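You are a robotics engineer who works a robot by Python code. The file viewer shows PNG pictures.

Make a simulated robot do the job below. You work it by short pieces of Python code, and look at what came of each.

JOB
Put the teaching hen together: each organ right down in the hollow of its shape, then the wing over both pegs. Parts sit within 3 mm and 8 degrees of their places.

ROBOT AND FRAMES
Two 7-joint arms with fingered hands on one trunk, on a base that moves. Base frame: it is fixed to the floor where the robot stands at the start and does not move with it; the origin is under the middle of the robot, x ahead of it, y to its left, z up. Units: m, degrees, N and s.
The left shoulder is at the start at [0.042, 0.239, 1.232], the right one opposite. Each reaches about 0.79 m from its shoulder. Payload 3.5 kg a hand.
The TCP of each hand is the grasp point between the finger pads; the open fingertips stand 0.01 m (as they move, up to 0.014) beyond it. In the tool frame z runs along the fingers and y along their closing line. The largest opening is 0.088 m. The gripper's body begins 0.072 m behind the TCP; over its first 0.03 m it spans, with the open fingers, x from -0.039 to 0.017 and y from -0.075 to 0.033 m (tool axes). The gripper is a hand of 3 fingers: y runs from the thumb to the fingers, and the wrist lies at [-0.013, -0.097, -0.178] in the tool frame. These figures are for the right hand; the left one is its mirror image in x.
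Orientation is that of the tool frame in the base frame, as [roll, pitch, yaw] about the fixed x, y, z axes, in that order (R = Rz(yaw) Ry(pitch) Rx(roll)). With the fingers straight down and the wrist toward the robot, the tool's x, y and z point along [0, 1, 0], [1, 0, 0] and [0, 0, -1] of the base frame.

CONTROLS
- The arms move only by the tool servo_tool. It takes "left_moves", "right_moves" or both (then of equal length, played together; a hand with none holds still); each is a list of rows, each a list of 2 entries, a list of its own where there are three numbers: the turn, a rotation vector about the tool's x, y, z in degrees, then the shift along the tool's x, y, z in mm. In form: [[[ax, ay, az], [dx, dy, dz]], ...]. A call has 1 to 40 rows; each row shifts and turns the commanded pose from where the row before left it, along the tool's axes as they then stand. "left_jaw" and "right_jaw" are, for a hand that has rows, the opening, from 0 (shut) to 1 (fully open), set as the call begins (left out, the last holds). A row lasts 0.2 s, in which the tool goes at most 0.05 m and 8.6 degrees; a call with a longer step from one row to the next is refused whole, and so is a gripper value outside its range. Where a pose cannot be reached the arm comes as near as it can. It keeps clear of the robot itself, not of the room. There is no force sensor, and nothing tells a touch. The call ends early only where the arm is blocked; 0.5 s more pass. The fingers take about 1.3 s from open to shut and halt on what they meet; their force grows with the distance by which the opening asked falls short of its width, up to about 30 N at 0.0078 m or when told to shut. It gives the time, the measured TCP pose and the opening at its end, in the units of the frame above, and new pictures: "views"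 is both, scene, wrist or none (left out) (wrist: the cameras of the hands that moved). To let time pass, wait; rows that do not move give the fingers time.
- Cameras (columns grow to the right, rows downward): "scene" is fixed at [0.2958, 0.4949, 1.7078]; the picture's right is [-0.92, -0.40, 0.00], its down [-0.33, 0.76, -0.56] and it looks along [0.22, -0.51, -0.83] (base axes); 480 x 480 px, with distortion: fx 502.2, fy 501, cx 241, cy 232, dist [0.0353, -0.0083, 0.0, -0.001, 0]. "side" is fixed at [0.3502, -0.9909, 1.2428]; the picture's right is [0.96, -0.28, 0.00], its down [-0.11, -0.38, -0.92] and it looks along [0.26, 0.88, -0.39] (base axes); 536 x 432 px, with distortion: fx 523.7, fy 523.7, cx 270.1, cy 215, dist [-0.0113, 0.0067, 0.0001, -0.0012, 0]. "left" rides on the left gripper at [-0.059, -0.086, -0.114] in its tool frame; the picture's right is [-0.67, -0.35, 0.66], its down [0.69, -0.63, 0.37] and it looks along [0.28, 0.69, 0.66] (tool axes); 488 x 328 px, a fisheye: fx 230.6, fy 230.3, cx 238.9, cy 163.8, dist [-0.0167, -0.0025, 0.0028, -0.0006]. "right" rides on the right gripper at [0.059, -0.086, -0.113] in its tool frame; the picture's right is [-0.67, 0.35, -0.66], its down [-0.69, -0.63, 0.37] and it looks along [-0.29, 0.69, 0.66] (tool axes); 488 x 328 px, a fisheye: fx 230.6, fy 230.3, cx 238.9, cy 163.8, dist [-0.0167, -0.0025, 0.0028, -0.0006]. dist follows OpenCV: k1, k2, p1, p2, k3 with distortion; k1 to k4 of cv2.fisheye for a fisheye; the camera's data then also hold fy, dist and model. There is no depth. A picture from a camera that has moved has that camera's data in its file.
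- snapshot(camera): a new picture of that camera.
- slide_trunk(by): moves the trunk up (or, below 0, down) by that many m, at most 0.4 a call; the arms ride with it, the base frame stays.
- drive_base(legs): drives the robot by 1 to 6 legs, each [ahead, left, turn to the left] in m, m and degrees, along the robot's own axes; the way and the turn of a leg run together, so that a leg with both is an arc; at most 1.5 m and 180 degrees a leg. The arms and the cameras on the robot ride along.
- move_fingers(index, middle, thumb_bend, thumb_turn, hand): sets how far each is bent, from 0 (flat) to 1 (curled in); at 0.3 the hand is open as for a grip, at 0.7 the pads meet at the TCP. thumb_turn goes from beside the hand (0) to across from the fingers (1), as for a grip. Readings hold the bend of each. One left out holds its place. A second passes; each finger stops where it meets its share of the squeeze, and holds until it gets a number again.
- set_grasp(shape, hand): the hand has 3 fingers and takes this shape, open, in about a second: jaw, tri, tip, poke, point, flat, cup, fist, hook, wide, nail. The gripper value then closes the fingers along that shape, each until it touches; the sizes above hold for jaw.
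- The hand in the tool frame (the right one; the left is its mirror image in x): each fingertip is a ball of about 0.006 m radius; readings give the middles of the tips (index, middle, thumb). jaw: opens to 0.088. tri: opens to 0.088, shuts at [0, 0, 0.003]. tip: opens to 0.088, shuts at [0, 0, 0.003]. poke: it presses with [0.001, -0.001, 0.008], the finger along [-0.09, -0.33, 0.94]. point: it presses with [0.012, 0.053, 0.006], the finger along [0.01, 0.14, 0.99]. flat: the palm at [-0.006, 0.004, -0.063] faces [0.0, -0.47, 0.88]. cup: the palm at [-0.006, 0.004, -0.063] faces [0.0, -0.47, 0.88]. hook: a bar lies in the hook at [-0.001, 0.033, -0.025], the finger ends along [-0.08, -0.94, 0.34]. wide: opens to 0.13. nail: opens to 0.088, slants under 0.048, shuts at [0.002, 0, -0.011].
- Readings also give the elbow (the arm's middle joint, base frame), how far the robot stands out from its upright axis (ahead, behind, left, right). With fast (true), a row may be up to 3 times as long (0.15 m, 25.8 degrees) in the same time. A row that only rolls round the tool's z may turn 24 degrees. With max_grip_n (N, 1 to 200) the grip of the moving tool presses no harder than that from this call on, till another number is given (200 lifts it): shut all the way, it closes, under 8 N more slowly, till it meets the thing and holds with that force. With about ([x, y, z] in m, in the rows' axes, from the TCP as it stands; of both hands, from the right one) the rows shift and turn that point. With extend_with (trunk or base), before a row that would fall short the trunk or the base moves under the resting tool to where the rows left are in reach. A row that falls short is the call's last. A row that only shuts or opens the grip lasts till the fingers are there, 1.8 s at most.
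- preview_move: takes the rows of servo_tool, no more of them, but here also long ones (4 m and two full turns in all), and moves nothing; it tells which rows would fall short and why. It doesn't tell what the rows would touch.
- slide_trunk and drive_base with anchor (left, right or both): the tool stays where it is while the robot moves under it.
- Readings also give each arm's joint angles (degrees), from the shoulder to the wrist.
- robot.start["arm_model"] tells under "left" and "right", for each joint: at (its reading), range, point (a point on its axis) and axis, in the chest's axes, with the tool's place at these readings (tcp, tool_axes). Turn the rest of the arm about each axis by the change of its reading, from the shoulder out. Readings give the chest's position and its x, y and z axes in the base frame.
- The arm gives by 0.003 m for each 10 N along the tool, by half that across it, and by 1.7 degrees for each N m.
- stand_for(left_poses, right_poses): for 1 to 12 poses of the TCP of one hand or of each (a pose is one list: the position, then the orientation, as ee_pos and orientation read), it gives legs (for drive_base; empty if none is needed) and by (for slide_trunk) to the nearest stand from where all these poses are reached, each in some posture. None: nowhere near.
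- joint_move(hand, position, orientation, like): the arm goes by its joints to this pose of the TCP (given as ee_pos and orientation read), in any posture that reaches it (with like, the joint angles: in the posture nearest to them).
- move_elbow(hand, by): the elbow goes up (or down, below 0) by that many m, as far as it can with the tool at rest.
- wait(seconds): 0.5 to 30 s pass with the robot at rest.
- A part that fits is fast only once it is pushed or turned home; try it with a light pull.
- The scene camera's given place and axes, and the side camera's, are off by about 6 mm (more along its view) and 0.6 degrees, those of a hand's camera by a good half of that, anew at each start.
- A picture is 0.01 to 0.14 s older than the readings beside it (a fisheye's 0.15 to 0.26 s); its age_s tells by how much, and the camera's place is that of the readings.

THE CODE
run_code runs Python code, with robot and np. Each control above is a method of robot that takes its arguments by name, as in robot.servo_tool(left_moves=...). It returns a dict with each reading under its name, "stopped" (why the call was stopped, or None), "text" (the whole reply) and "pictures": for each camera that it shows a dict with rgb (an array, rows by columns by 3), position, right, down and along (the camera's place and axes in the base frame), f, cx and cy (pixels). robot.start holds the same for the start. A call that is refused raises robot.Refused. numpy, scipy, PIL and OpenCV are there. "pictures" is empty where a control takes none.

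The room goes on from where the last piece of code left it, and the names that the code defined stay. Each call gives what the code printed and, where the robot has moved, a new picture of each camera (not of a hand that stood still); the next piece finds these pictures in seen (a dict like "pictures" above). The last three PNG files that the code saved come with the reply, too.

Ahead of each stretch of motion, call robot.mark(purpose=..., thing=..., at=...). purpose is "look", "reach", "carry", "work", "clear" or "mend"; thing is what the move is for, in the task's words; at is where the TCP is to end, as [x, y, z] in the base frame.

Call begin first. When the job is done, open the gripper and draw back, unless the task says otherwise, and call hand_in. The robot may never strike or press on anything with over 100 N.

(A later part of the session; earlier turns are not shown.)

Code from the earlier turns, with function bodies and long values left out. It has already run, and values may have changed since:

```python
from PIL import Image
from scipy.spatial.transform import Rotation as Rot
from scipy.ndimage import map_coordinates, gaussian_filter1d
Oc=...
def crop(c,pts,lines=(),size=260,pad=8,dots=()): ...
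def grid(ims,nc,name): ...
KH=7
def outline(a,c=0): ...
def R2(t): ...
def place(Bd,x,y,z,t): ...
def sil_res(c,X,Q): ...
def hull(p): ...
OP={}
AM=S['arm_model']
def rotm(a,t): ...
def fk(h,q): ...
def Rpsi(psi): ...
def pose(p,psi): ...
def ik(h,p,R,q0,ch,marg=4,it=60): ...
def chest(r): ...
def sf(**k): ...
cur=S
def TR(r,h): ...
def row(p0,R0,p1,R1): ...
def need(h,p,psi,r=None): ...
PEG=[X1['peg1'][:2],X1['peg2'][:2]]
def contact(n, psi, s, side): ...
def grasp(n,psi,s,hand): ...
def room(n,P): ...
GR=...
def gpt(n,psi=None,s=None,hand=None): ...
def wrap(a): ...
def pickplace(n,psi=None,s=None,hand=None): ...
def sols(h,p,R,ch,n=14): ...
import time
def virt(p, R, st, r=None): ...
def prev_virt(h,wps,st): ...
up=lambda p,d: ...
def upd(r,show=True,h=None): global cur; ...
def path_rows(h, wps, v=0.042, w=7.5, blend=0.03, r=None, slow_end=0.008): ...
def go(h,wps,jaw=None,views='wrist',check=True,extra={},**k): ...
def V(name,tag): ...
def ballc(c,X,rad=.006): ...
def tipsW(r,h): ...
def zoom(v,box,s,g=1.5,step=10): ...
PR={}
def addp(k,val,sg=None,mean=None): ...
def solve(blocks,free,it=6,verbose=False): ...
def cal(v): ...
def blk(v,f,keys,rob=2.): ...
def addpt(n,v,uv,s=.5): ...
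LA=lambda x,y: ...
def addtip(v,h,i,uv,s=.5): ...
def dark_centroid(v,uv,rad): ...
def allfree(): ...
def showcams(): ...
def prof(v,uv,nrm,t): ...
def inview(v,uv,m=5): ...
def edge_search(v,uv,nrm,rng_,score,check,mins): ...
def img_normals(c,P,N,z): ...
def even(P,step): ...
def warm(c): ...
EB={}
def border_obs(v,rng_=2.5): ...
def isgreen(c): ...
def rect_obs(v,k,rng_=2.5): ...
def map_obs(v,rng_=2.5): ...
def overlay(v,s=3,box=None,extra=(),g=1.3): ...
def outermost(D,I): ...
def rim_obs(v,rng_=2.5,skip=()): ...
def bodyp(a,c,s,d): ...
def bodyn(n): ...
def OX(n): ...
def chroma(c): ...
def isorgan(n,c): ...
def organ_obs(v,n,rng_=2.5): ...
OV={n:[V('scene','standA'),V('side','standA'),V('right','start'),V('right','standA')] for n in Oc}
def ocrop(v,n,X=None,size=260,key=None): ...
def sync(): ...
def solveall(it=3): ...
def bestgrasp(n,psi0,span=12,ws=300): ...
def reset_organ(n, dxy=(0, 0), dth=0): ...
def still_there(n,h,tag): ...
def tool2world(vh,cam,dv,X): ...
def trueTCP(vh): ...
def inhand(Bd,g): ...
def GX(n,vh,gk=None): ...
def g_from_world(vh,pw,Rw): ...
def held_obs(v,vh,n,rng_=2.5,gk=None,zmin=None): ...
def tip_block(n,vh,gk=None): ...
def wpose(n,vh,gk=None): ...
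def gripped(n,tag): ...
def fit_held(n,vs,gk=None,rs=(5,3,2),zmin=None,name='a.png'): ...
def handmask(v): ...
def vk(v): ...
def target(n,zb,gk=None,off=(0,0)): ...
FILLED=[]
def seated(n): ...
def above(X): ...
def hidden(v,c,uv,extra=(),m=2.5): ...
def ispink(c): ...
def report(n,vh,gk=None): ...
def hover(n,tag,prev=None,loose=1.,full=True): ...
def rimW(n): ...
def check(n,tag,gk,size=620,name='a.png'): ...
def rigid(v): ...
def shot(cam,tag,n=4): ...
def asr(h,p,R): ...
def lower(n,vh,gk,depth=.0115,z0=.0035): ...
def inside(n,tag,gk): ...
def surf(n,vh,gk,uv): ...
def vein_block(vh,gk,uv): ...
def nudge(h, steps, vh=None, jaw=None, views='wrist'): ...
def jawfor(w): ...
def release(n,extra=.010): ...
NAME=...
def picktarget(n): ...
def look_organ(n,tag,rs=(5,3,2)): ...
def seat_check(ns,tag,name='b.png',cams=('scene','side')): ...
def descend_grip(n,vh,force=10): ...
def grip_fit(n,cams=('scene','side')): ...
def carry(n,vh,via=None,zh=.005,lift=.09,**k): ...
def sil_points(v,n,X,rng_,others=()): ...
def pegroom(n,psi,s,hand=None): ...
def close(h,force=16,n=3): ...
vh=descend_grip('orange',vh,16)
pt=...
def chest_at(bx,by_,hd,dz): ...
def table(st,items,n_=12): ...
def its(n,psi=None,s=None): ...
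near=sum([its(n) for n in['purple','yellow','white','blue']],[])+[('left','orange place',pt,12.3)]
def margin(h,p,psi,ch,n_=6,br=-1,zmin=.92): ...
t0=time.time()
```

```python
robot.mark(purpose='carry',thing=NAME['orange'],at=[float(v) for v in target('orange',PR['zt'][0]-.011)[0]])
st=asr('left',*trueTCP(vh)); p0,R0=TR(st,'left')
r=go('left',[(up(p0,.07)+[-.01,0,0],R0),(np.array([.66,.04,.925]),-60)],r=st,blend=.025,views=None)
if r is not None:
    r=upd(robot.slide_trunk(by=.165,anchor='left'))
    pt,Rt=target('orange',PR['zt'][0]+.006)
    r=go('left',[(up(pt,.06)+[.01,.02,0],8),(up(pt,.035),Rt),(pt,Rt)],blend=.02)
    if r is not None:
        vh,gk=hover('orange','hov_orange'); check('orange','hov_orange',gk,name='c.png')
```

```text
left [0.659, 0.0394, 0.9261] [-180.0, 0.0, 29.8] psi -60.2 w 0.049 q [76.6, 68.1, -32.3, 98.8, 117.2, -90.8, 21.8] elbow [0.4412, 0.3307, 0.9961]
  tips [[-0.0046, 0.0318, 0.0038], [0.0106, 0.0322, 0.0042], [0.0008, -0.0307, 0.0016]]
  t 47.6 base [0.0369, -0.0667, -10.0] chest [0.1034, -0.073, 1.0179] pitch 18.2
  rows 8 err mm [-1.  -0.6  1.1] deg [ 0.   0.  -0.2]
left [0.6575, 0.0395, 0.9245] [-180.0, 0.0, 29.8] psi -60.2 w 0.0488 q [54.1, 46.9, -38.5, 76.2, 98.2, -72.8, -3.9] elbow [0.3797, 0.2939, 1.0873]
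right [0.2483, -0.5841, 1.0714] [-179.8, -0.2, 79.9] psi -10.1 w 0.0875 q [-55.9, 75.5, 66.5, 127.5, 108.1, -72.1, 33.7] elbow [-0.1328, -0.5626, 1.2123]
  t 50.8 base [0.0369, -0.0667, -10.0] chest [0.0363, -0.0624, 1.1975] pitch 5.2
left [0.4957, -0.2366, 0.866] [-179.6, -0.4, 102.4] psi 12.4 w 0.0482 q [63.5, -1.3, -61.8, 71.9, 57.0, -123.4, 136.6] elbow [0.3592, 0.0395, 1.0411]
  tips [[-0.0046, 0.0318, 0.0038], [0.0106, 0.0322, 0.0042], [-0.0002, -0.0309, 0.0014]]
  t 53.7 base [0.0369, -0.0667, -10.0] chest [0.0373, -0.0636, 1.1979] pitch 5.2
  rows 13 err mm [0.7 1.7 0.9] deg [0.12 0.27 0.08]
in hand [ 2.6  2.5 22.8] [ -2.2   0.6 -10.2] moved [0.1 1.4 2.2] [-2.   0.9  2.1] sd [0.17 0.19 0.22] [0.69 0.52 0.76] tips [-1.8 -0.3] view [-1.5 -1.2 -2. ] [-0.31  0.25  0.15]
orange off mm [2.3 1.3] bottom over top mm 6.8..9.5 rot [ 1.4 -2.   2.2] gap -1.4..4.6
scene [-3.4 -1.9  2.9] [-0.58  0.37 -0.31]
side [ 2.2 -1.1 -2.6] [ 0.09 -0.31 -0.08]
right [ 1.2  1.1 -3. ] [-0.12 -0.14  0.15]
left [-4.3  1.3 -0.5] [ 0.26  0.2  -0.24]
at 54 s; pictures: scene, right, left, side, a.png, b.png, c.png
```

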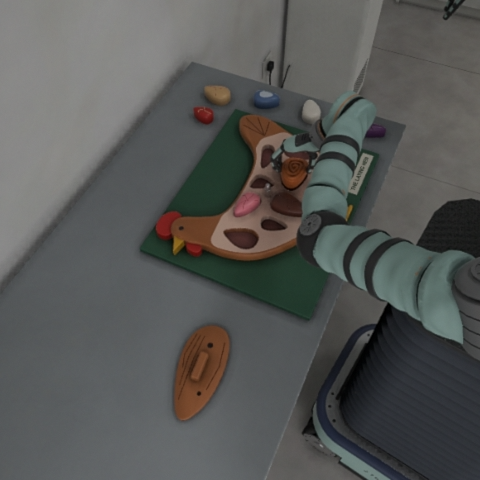

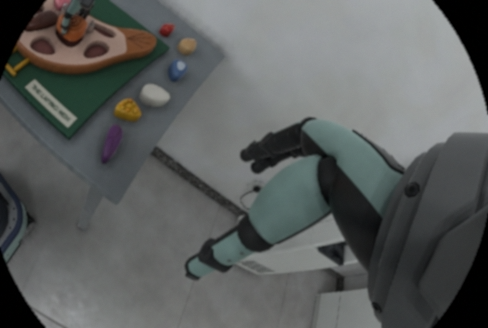

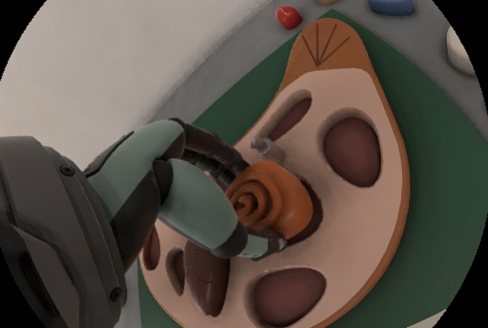

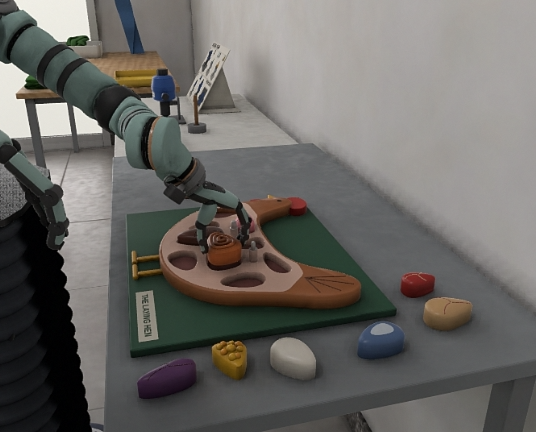

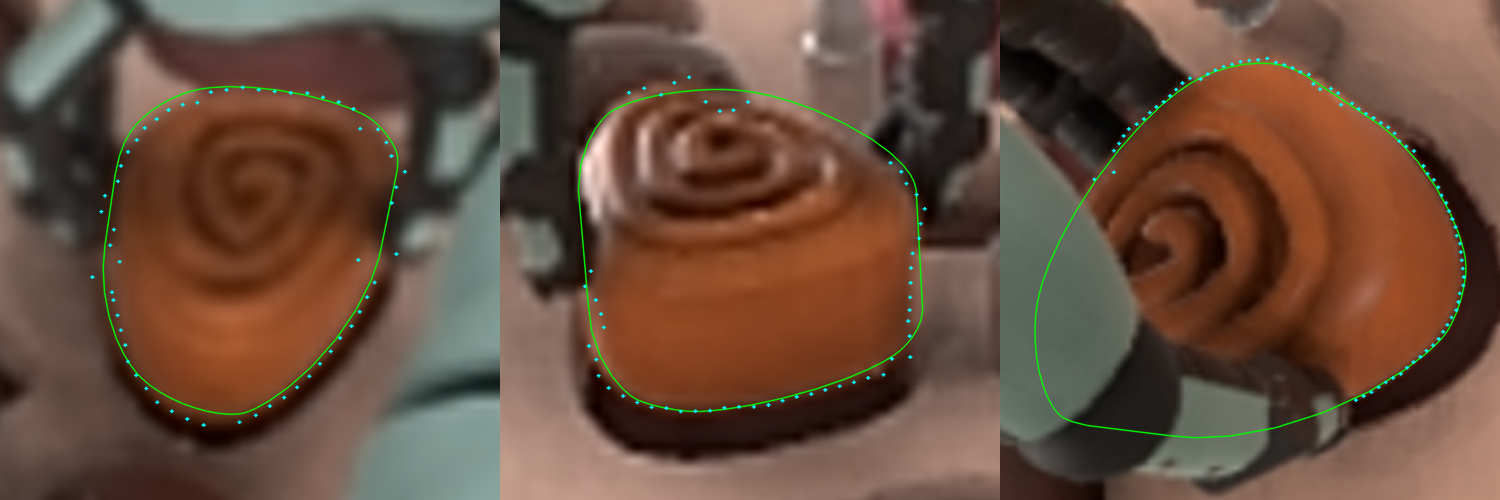

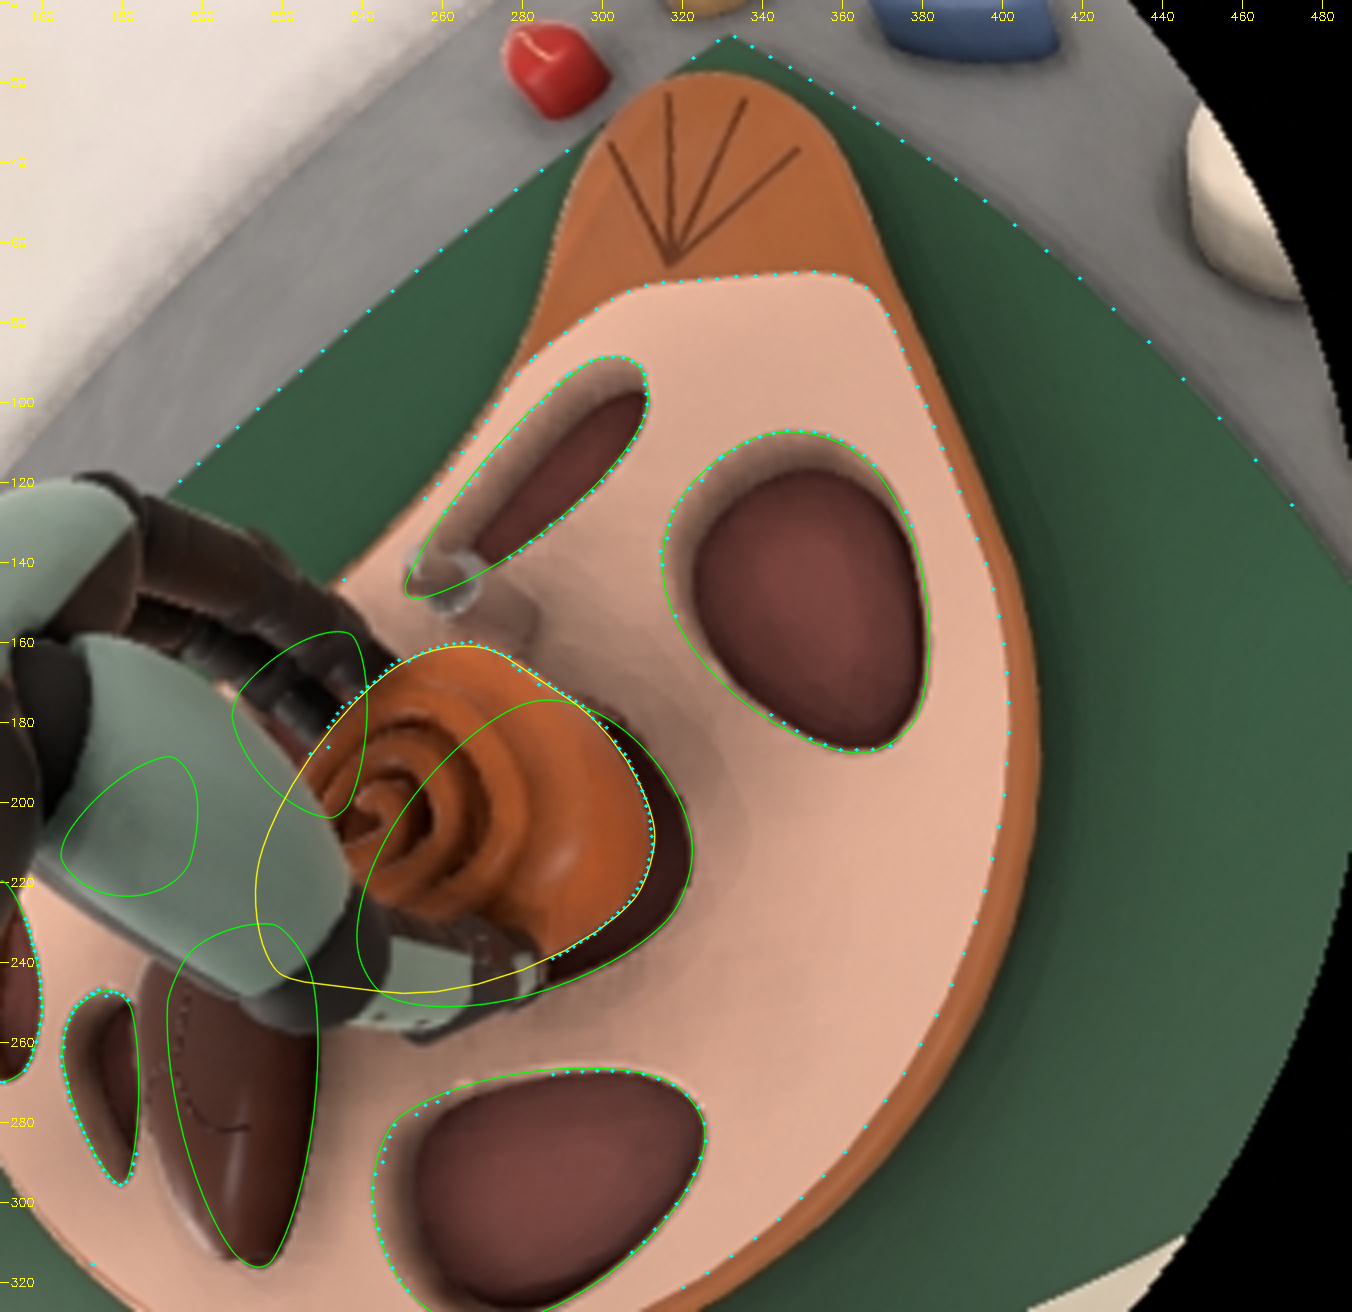

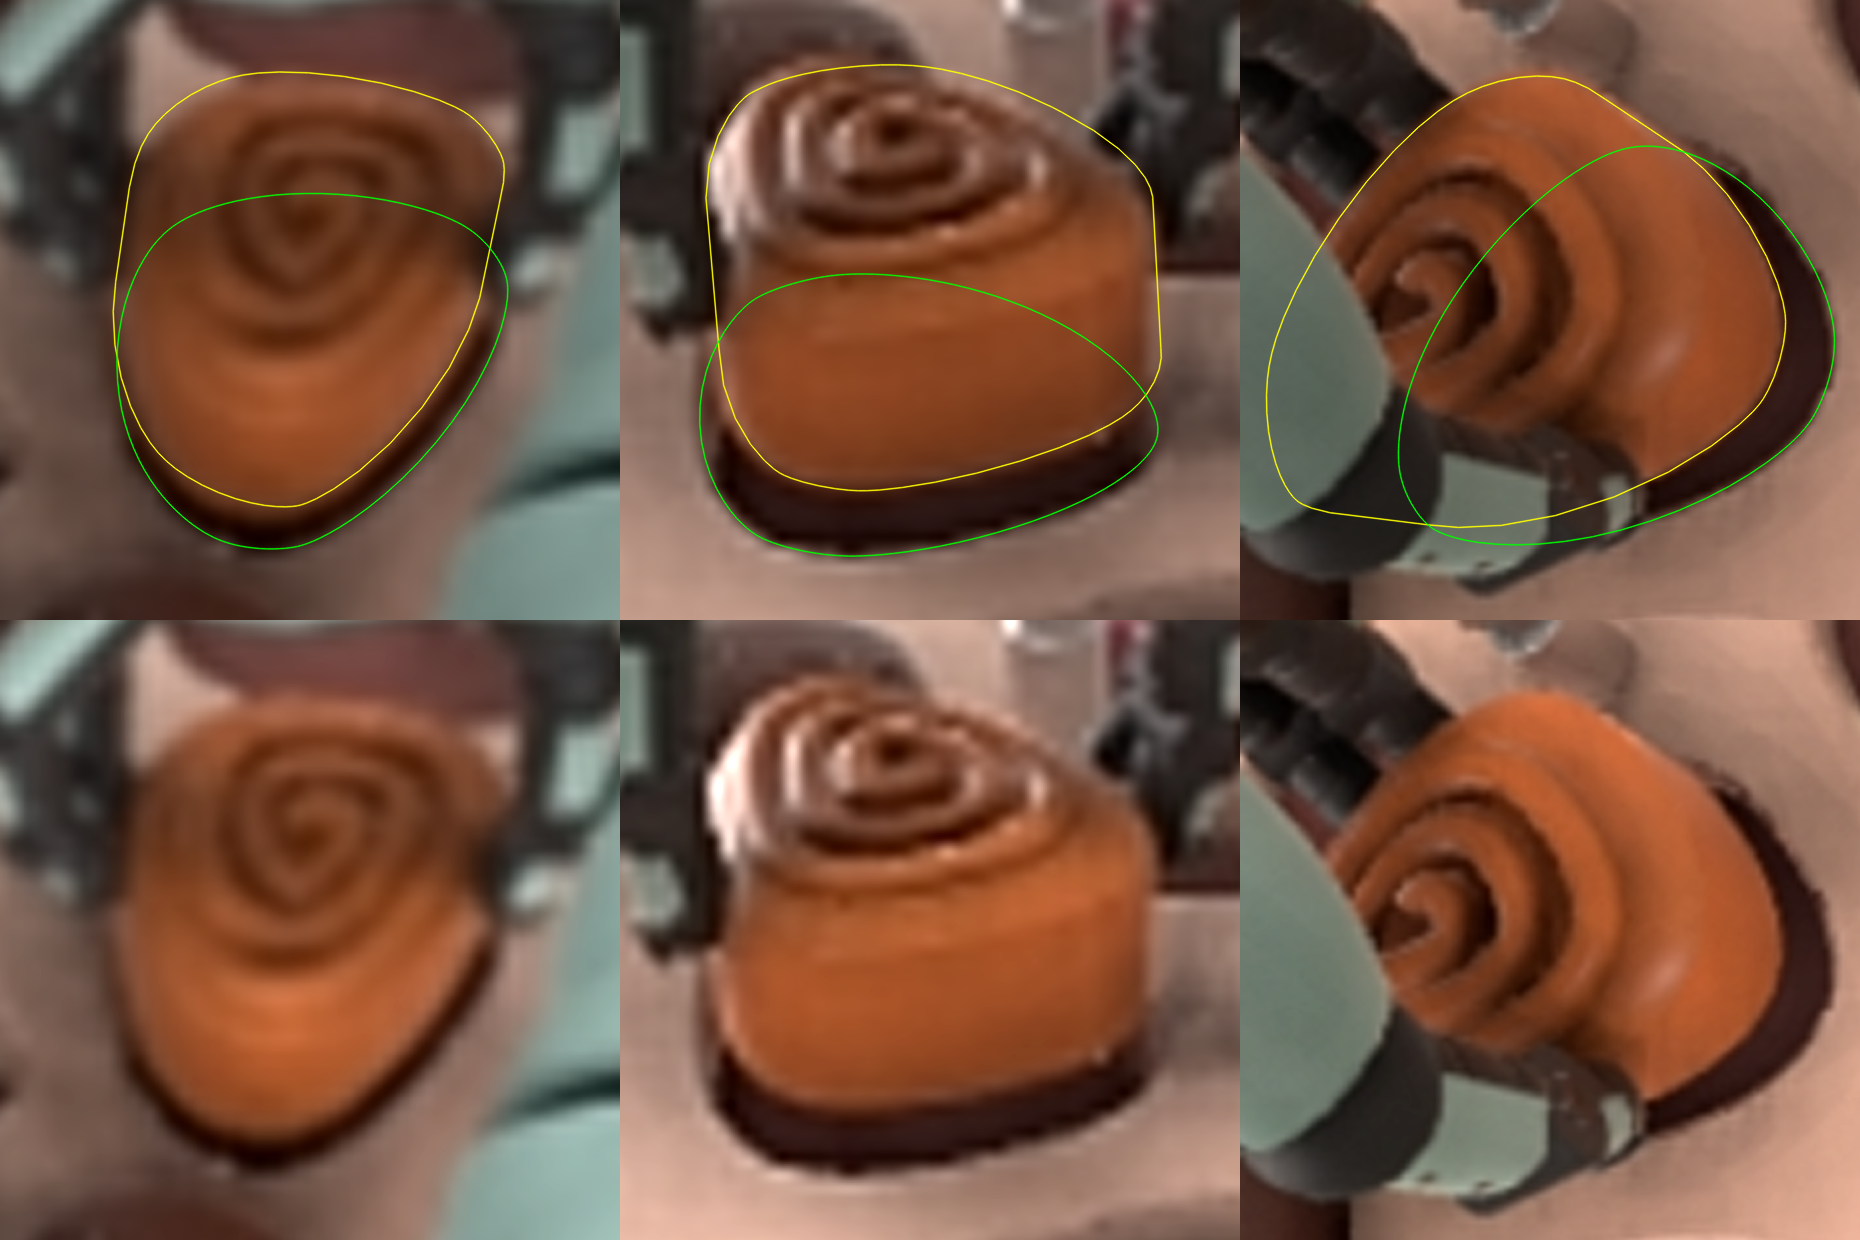

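```python
PR[gk][1]-=.0005; PR[gk][3]*=.7
pt,Rt=target('orange',PR['zt'][0],gk); T=pt+np.array(cur['left_fingertips'])@Rt.T; print([((T[i,:2]-PEG[0])@Rt[:2,0]*1000).round(1) for i in range(2)])
r=lower('orange',vh,gk,depth=.011,z0=.004)
vh,g2=inside('orange','in_orange',gk); print(trueTCP(vh)[0]); report('orange',vh,gk)
```

```text
[np.float64(18.0), np.float64(33.2)]
tip clearance mm [1.3 0.7 5.3]
left [0.4948, -0.2394, 0.8481] [-178.7, 0.8, 100.5] psi 10.5 w 0.0482 q [62.7, -0.5, -63.5, 71.1, 54.5, -116.9, 133.2] elbow [0.3572, 0.046, 1.0345]
  tips [[-0.0043, 0.0317, 0.0036], [0.0104, 0.0321, 0.0023], [-0.0002, -0.0309, 0.0014]]
  t 55.3 base [0.0369, -0.0667, -10.0] chest [0.037, -0.0635, 1.1979] pitch 5.2
  aim [ 0.4946 -0.2381  0.8502] err [ 0.2 -1.3 -2.1]
in hand [ 2.7  2.8 22. ] [ -1.7   1.8 -10.4] moved [ 0.1  0.8 -0.8] [-0.2  1.2 -0.2] sd [0.29 0.3  0.35] [1.05 0.79 1.35] tips [-2. -1.] view [-1.5  0.6  0.3] [ 0.07 -0.12  0.05]
orange off mm [1.1 0.1] bottom over top mm -11.9..-10.6 rot [ 1.1 -0.1  0.1] gap -0.0..2.7
[ 0.4949 -0.2381  0.8491]
orange off mm [ 0.3 -0.1] bottom over top mm -12.2..-12.0 rot [-0.1 -0.1  0.3] gap 0.4..2.8
at 55 s; pictures: scene, left, side, a.png
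```

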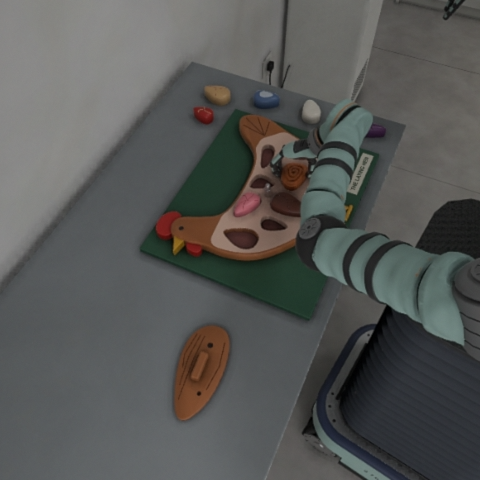

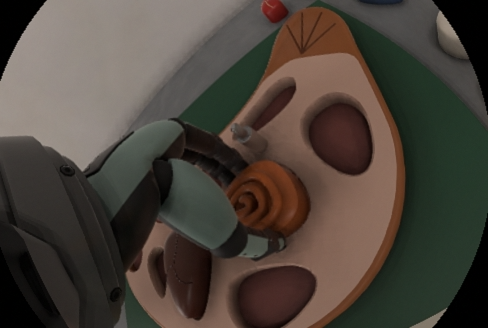

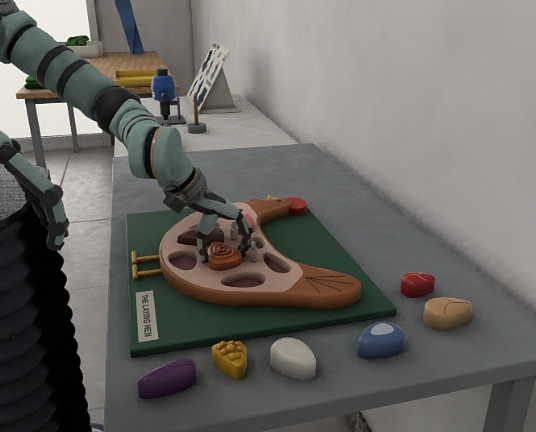

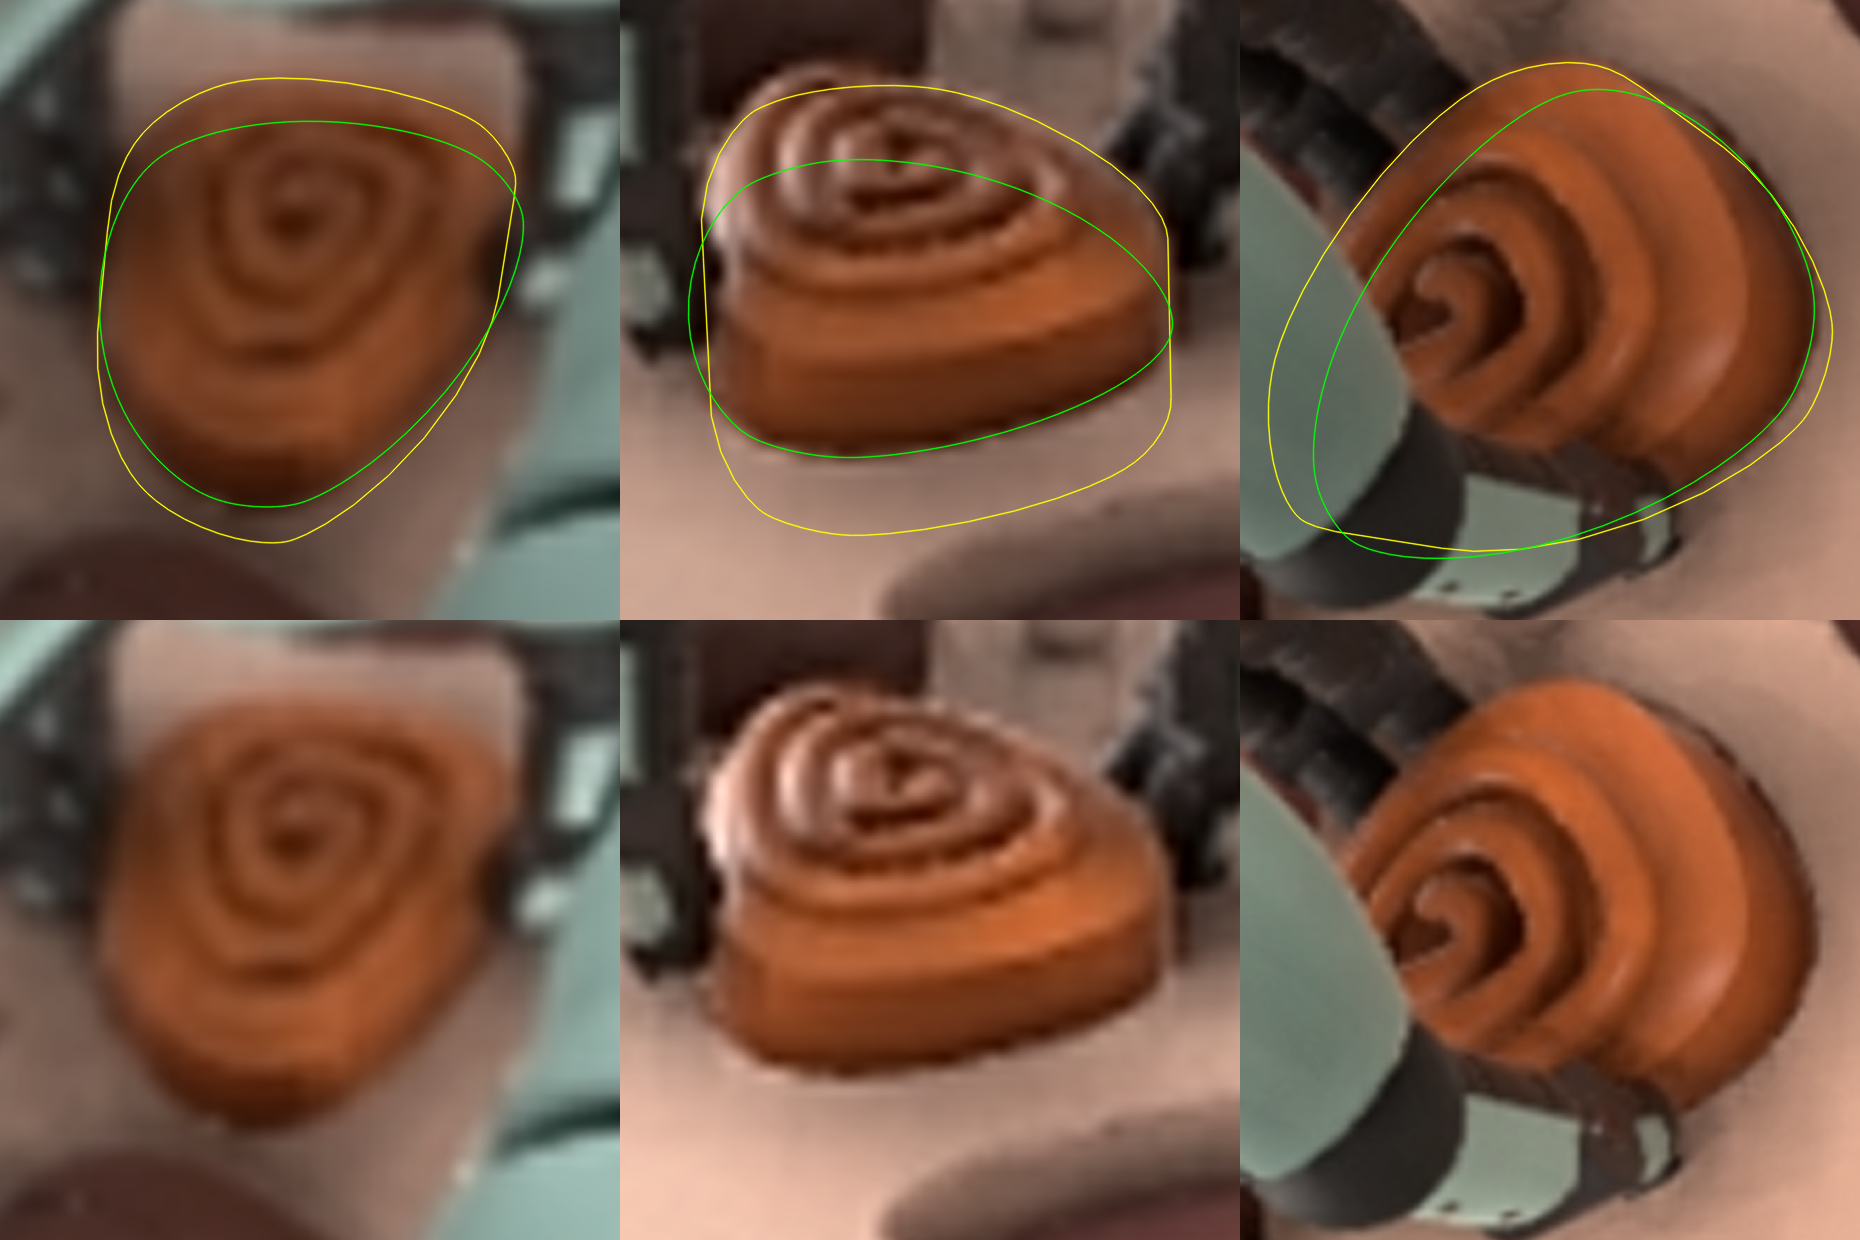

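```python
release('orange',.007); p0,R0=TR(cur,'left')
robot.mark(purpose='clear',thing=NAME['orange'],at=[.425,.29,1.0])
r=go('left',[(up(p0,.07),R0),(np.array([.48,-.05,.97]),-15),(np.array([.425,.29,1.0]),-30)],blend=.03,v=.048,views=None)
if r is not None:
    for k in ['scene','side']: shot(k,'after3')
    seat_check(['pink','brown','orange'],'after3')
    sync(); a,pa=picktarget('purple'); robot.mark(purpose='reach',thing=NAME['purple'],at=[float(v) for v in a])
    r=upd(robot.drive_base(legs=[[.007,.042,30]]))
    r=upd(robot.slide_trunk(by=.085)); print(r['trunk travel left (down, up)'])
```

```text
left [0.4929, -0.2404, 0.8486] [-178.7, 0.8, 100.4] psi 10.4 w 0.0622 q [62.7, -0.6, -63.6, 70.9, 54.4, -116.7, 133.2] elbow [0.3574, 0.0437, 1.0398]
  tips [[-0.0052, 0.0367, 0.0037], [0.0088, 0.0395, 0.0035], [-0.0005, -0.0364, 0.0024]]
  t 56.8 base [0.0368, -0.0667, -10.0] chest [0.0348, -0.0638, 1.1969] pitch 5.1
left [0.4293, 0.2913, 1.0002] [-179.8, 0.3, 59.9] psi -30.1 w 0.0613 q [-26.5, 69.1, 36.1, 128.6, 103.7, -78.4, 20.8] elbow [0.0966, 0.4623, 1.12]
  tips [[-0.0052, 0.0367, 0.0037], [0.0097, 0.036, 0.0041], [-0.0005, -0.0364, 0.0024]]
  t 60.8 base [0.0369, -0.0667, -10.0] chest [0.0351, -0.0627, 1.1966] pitch 5.1
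  rows 15 err mm [4.3 1.3 0.2] deg [-0.16  0.32 -0.1 ]
left [0.2069, 0.4812, 1.0003] [-179.8, 0.3, 89.6] psi -0.4 w 0.0613 q [-26.3, 69.1, 35.9, 128.5, 103.6, -78.3, 20.8] elbow [-0.1682, 0.46, 1.1192]
right [0.4819, -0.369, 1.073] [-179.7, -0.1, 109.8] psi 19.8 w 0.0875 q [-55.8, 75.7, 66.6, 127.4, 108.2, -72.1, 33.8] elbow [0.1371, -0.5403, 1.2127]
  t 62.9 base [0.0407, -0.0223, 19.7] chest [0.0393, -0.0219, 1.1975] pitch 5.1
left [0.2056, 0.4812, 1.0832] [-179.8, 0.5, 89.7] psi -0.3 w 0.0613 q [-33.5, 81.3, 30.6, 124.9, 101.4, -62.5, 18.0] elbow [-0.1771, 0.4733, 1.2632]
right [0.4809, -0.3695, 1.1568] [-179.7, -0.1, 109.8] psi 19.8 w 0.0875 q [-49.0, 78.3, 57.9, 125.0, 106.4, -75.3, 36.3] elbow [0.1443, -0.5479, 1.2855]
  t 64.5 base [0.0407, -0.0223, 19.7] chest [0.0205, -0.0285, 1.284] pitch 1.5
[-0.358, 0.097]
at 65 s; pictures: scene, right, left, side, b.png
```

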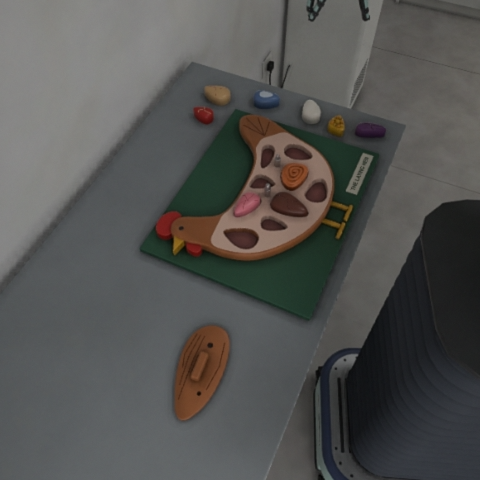

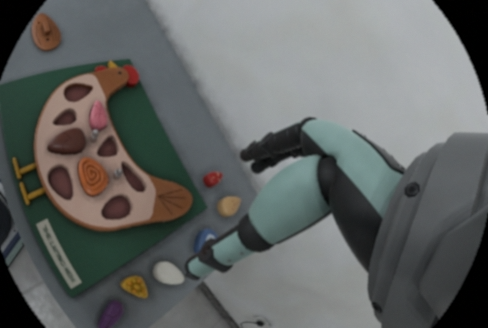

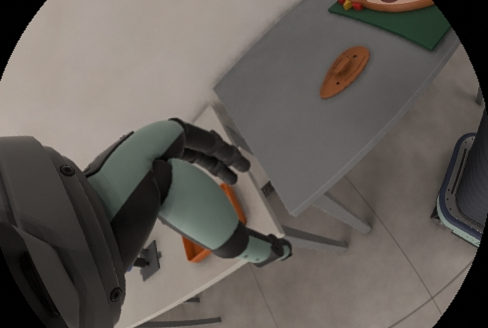

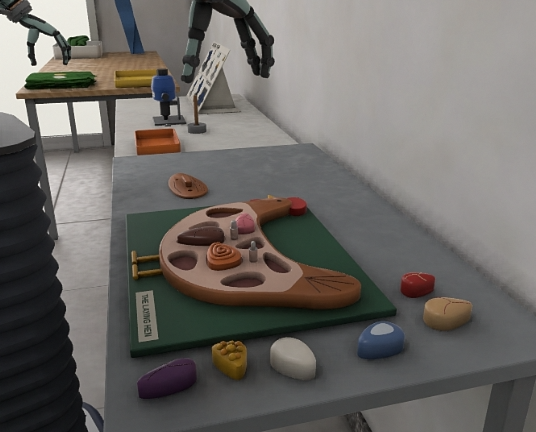

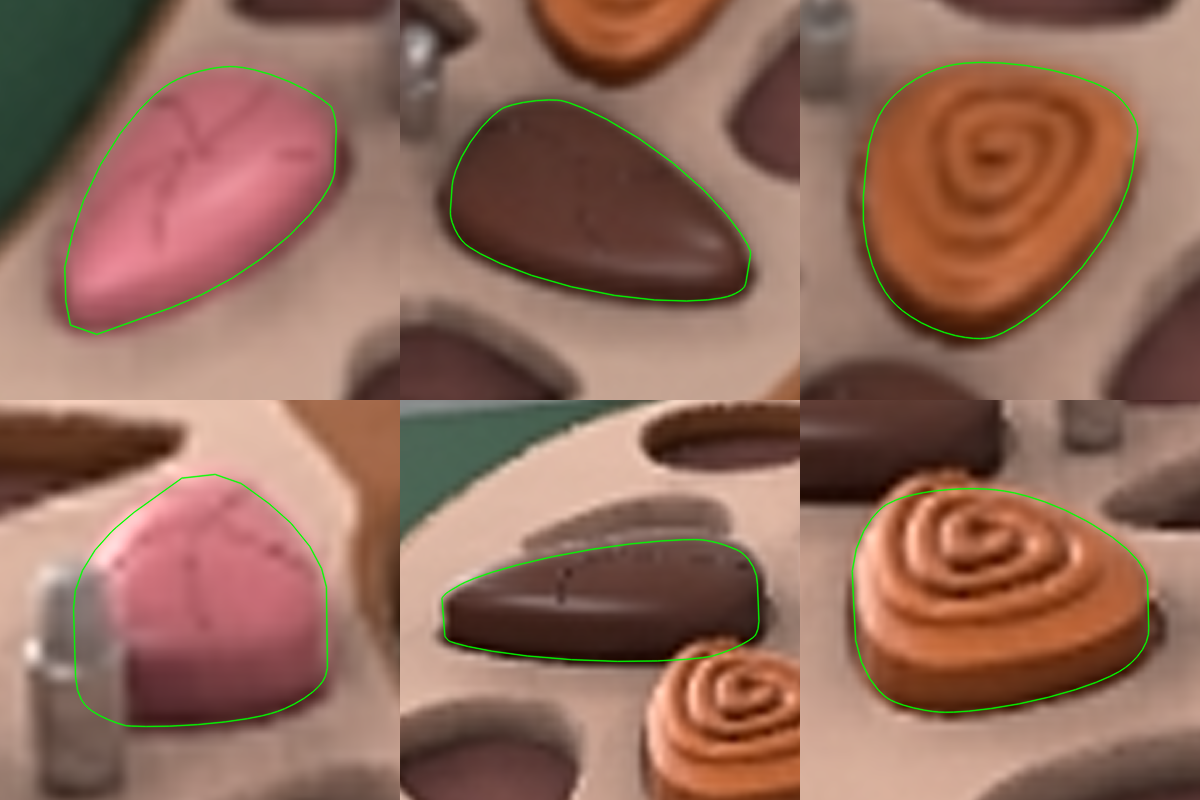

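```python
v=shot('right','standB'); v.occ=[above(seated(m)) for m in FILLED]; v.filled=list(FILLED); vk(v)
for rg_ in(4,2.5): map_obs(v,rg_); solve(list(EB.values()),[vk(v)],3)
for n in('red','tan','yellow'): organ_obs(v,n,2.5)
solveall(3); sync(); showcams(); print(PR[vk(v)]*[1000,1000,1000,57,57,57])
def prev(h,wps,r=None):
    p0,R0=TR(r or cur,h); rows=[]
    for p,psi in wps:
        R1=Rpsi(psi) if np.isscalar(psi) else psi; rows.append(row(p0,R0,np.array(p),R1)); p0,R0=np.array(p),R1
    return robot.preview_move(**{h+'_moves':rows})['text'].split('\n')[0][:400]
def seq(n):
    (a,pa),(b,pb)=pickplace(n); return [(up(a,.07),pa),(a,pa),(up(a,.085),pa),(up(b,.06),pb),(b,pb),(up(b,.06),pb)]
for n in['purple','white','blue','yellow']: print(n,GR[n],prev('right',seq(n)))
print(prev('right',seq('purple')+seq('white')+seq('blue')[:5]))
```

```text
scene [-3.8 -2.7  2. ] [-0.55  0.35 -0.28]
side [ 2.2 -1.5 -2.9] [ 0.09 -0.31 -0.05]
right [ 1.5  2.  -2.5] [-0.35 -0.16  0.05]
left [-4.7  1.2 -0.9] [ 0.28  0.16 -0.23]
[ 0.0571  0.8384 -0.0235 -0.1946 -0.0906 -0.1225]
purple (10.0, -0.0059999999999999915) every row is in reach
white (-93.0, 0.00700000000000002) every row is in reach
blue (0.0, 0.010000000000000023) every row is in reach
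yellow (-66.0, 0.004000000000000017) every row is in reach
every row is in reach
at 65 s; pictures: scene, side
```

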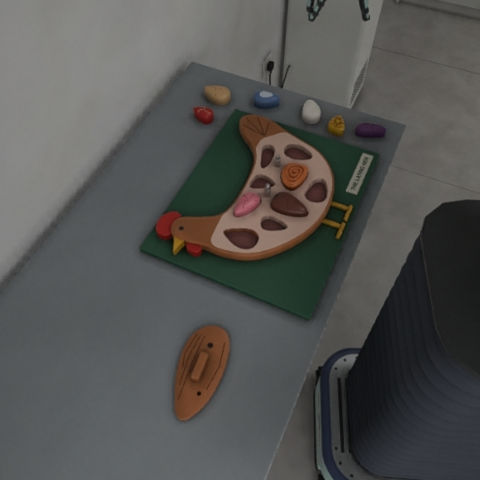

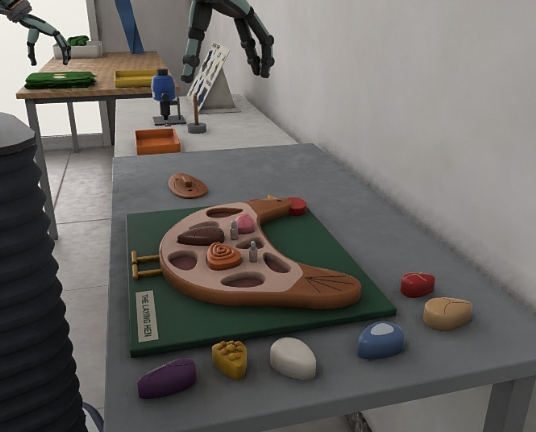

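```python
a,pa=picktarget('purple'); robot.mark(purpose='reach',thing=NAME['purple'],at=[float(v) for v in a])
r=go('right',[(up(a,.09),pa-4),(up(a,.04),pa)],jaw=jawfor(.052),blend=.03)
vh=look_organ('purple','prepurple'); showcams()
c=cal(vh); T=tipsW(vh.r,'right'); L=[(ballc(c,t,.0052),(0,255,0)) for t in T]; Image.fromarray(crop(c,np.vstack([l[0] for l in L]),L,size=640,pad=14)).save('b.png')
```

```text
right [0.3858, -0.4706, 0.8646] [179.7, 0.4, -166.3] psi 103.7 w 0.0518 q [-22.4, 54.1, 18.5, 78.0, 131.1, -112.0, -79.0] elbow [0.1512, -0.4988, 1.1223]
  tips [[0.0049, 0.0316, 0.004], [-0.0094, 0.0317, 0.0028], [0.0003, -0.0316, 0.0029]]
  t 68.3 base [0.0407, -0.0223, 19.7] chest [0.0206, -0.028, 1.2821] pitch 1.5
  rows 14 err mm [1.6 1.3 2.1] deg [ 0.39 -0.32 -0.26]
purple [ 0.3788 -0.4725] 94.4 changed [ 0.6 -0.   0.4] view [-0.7  0.3  1.5] [0.0193 0.0103] 85
scene [-3.7 -2.7  2.2] [-0.55  0.36 -0.26]
side [ 2.5 -1.3 -2.8] [ 0.08 -0.29 -0.04]
right [ 1.5  2.1 -1.6] [-0.35 -0.12  0.02]
left [-4.7  1.2 -0.8] [ 0.29  0.17 -0.21]
at 68 s; pictures: scene, right, side, a.png, b.png
```

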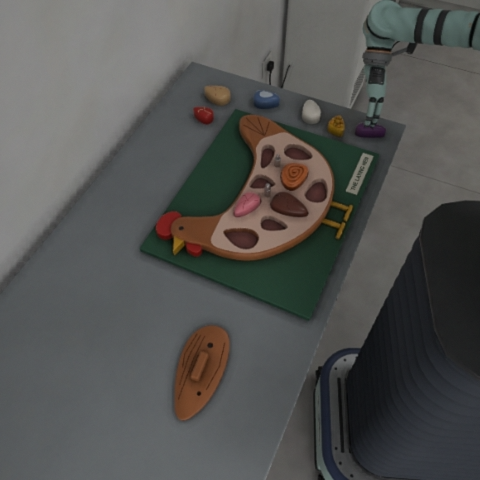

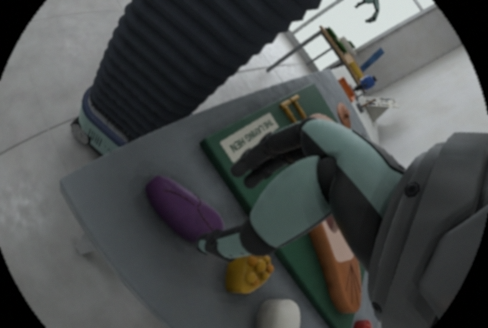

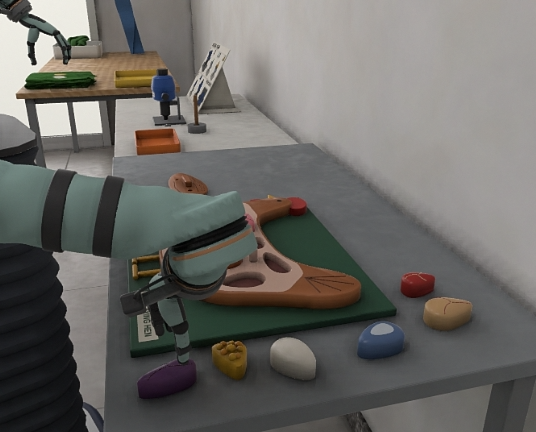

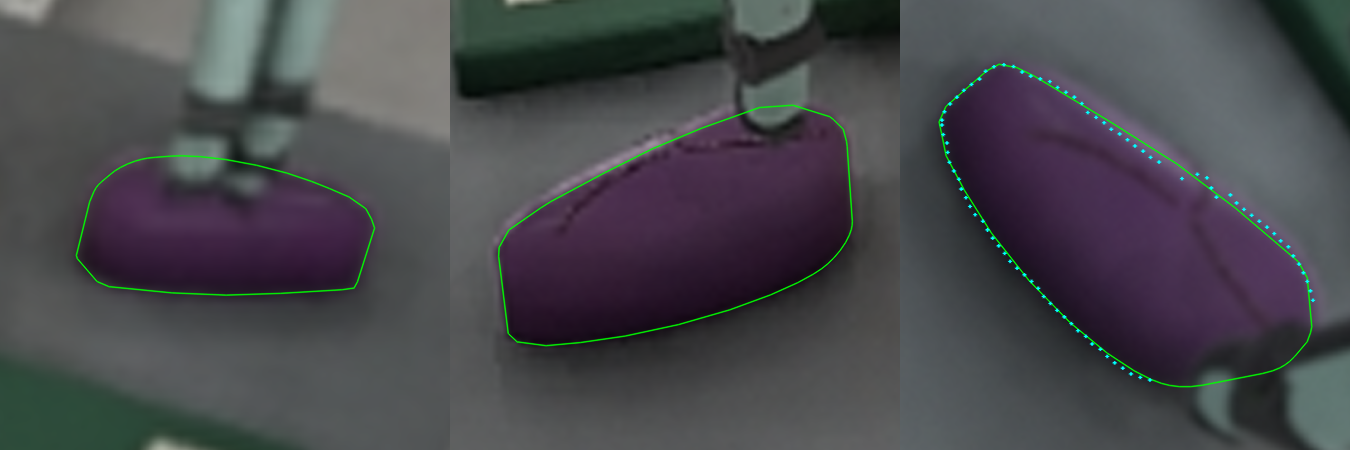

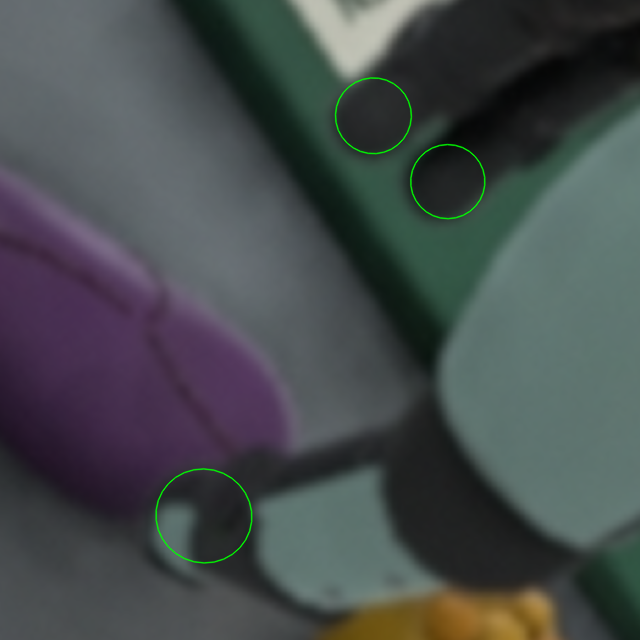

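```python
def bodyp(a,c,s,d):
    o=outline(a+d,c[0])[::2]; m=np.array([a[1],a[1+KH]]); o=o-m; L=[np.c_[o+m,np.zeros(len(o))]]; e=s[2]*100
    for ph in np.radians([0,15,30,45,62,80]): L.append(np.c_[o*np.cos(ph)**e+m,np.full(len(o),s[0]+s[1]*np.sin(ph)**e)])
    return np.vstack(L)
for n in Oc: addp('s_'+n,[*PR['s_'+n][:2],.01],[.0015,.0015,.0015],[.021,.008,.01])
def isloose(n,c):
    R,G,B=c[:,0],c[:,1],c[:,2]
    return {'pink':(R>1.3*G)&(B>.93*G)&(R>45),'brown':(R>1.25*G)&(R<140),'orange':(R>1.4*G)&(G>1.15*B),'tan':(R>1.1*G)&(G>1.15*B),'red':R>1.55*G,'blue':B>1.22*R,'white':(G>45)&(R>.93*G)&(R<1.16*G)&(B<1.02*G),'yellow':(G>1.5*B)&(R>G),'purple':(B>1.15*G)&(R>1.07*G)}[n]
def sil_points(v,n,X,rng_,others=()):
    c=cal(v); uv,nr=even(hull(c.proj(X)),1.5 if not v.fish else 2.)
    t=np.arange(-rng_-6,rng_+4.01,.125); I=prof(v,uv,nr,t); D=gaussian_filter1d(I,5,axis=1,order=1)*8; L=I.sum(-1)
    w=1/(I.mean((1,2))+25)[:,None]; Dm=D.mean(-1,keepdims=True)
    s=np.sqrt(Dm[...,0]**2*(.9 if n=='white' else .12)+((D-Dm)**2).sum(-1)*3)*w*100
    off=20 if v.name=='right' else 13; org=isorgan(n,I.reshape(-1,3)).reshape(L.shape); lo=isloose(n,I.reshape(-1,3)).reshape(L.shape)
    sh=lambda A_,k:np.roll(A_,k,1)
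    good=sh(lo,off)&sh(org,off+14)&((n=='white')|~sh(org,-off)|(sh(L,-off)<.65*sh(L,off)))&(((sh(L,off)>.68*sh(L,off+22))&(sh(L,8)>.68*sh(L,off+22)))|(sh(L,-off)<1.9*sh(L,off)))
    pk=(s>=sh(s,1))&(s>sh(s,-1))&(np.abs(t)<rng_)&good&(s>3); sc=np.where(pk,s*np.exp(-(t/rng_)**2*.5),0); j=sc.argmax(1)
    q=uv+nr*t[j][:,None]; ok=pk.any(1)&inview(v,uv)
    hm=handmask(v)
    if hm is not None: ok&=~hm[np.clip(q[:,1].round().astype(int),0,327),np.clip(q[:,0].round().astype(int),0,487)]
    else:
        o_=I[np.arange(len(j)),j+off]; ok&=~((o_[:,1]>1.1*o_[:,0])&(o_[:,2]>.88*o_[:,1])&(o_[:,1]>60)&(o_[:,2]<1.05*o_[:,1]))
    for Y in others: ok&=sil_res(c,Y,q)>2
    return q[ok],np.linalg.norm(X.mean(0)-c.pos)/c.K[0,0]
REST=['purple','white','blue','yellow','red','tan']
OV['purple']+=[V('left','hov_brown'),V('right','prepurple')]; OV['yellow']+=[V('left','hov_brown'),V('right','trunk1')]; OV['white']+=[V('left','hov_brown'),V('right','trunk1')]; OV['blue']+=[V('right','trunk1')]
OV['red']+=[V('left','hov_pink'),V('left','hov_orange')]; OV['tan']+=[V('right','standB')]
vk(V('right','trunk1')); map_obs(V('right','trunk1'),3)
for _ in range(2):
    for n in REST:
        for v in OV[n]: organ_obs(v,n,2.5)
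    solveall(2)
sync(); showcams(); print(PR['ztab'],PR['zt'],PR['clear'])
for n in Oc: print(n,OP[n][:2],'%.1f'%np.degrees(OP[n][2]),PR['s_'+n],PR['d_'+n][0].round(4))
grid([ocrop(OV[n][i],n,size=300) for i in(0,1,-2,-1) for n in REST],6,'a.png')
```

```text
scene [-3.7 -2.3  2.2] [-0.57  0.36 -0.27]
side [ 2.2 -0.9 -2.6] [ 0.06 -0.31 -0.04]
right [ 1.3  2.2 -1.9] [-0.35 -0.15  0.05]
left [-4.6  1.2 -0.8] [ 0.29  0.16 -0.21]
[0.8013] [0.8386] [0.0021]
tan [ 0.7847 -0.4456] -7.1 [0.0219 0.0091 0.0099] -0.0001
red [ 0.7855 -0.362 ] 168.0 [0.0215 0.0095 0.0098] -0.0004
blue [ 0.6595 -0.4776] -79.5 [0.0219 0.0086 0.0095] 0.0
white [ 0.5355 -0.4791] 121.0 [0.0223 0.0088 0.0099] -0.0003
yellow [ 0.4587 -0.457 ] 88.0 [0.021  0.0099 0.0109] -0.0001
purple [ 0.3784 -0.4726] 93.7 [0.0202 0.01   0.0099] -0.0005
orange [0.732  0.2103] -106.2 [0.0219 0.0064 0.0113] 0.0006
brown [0.6258 0.1882] 67.4 [0.0212 0.0079 0.01  ] -0.0
pink [0.4189 0.2577] 30.4 [0.0229 0.0058 0.011 ] 0.0003
at 68 s; pictures: a.png
```

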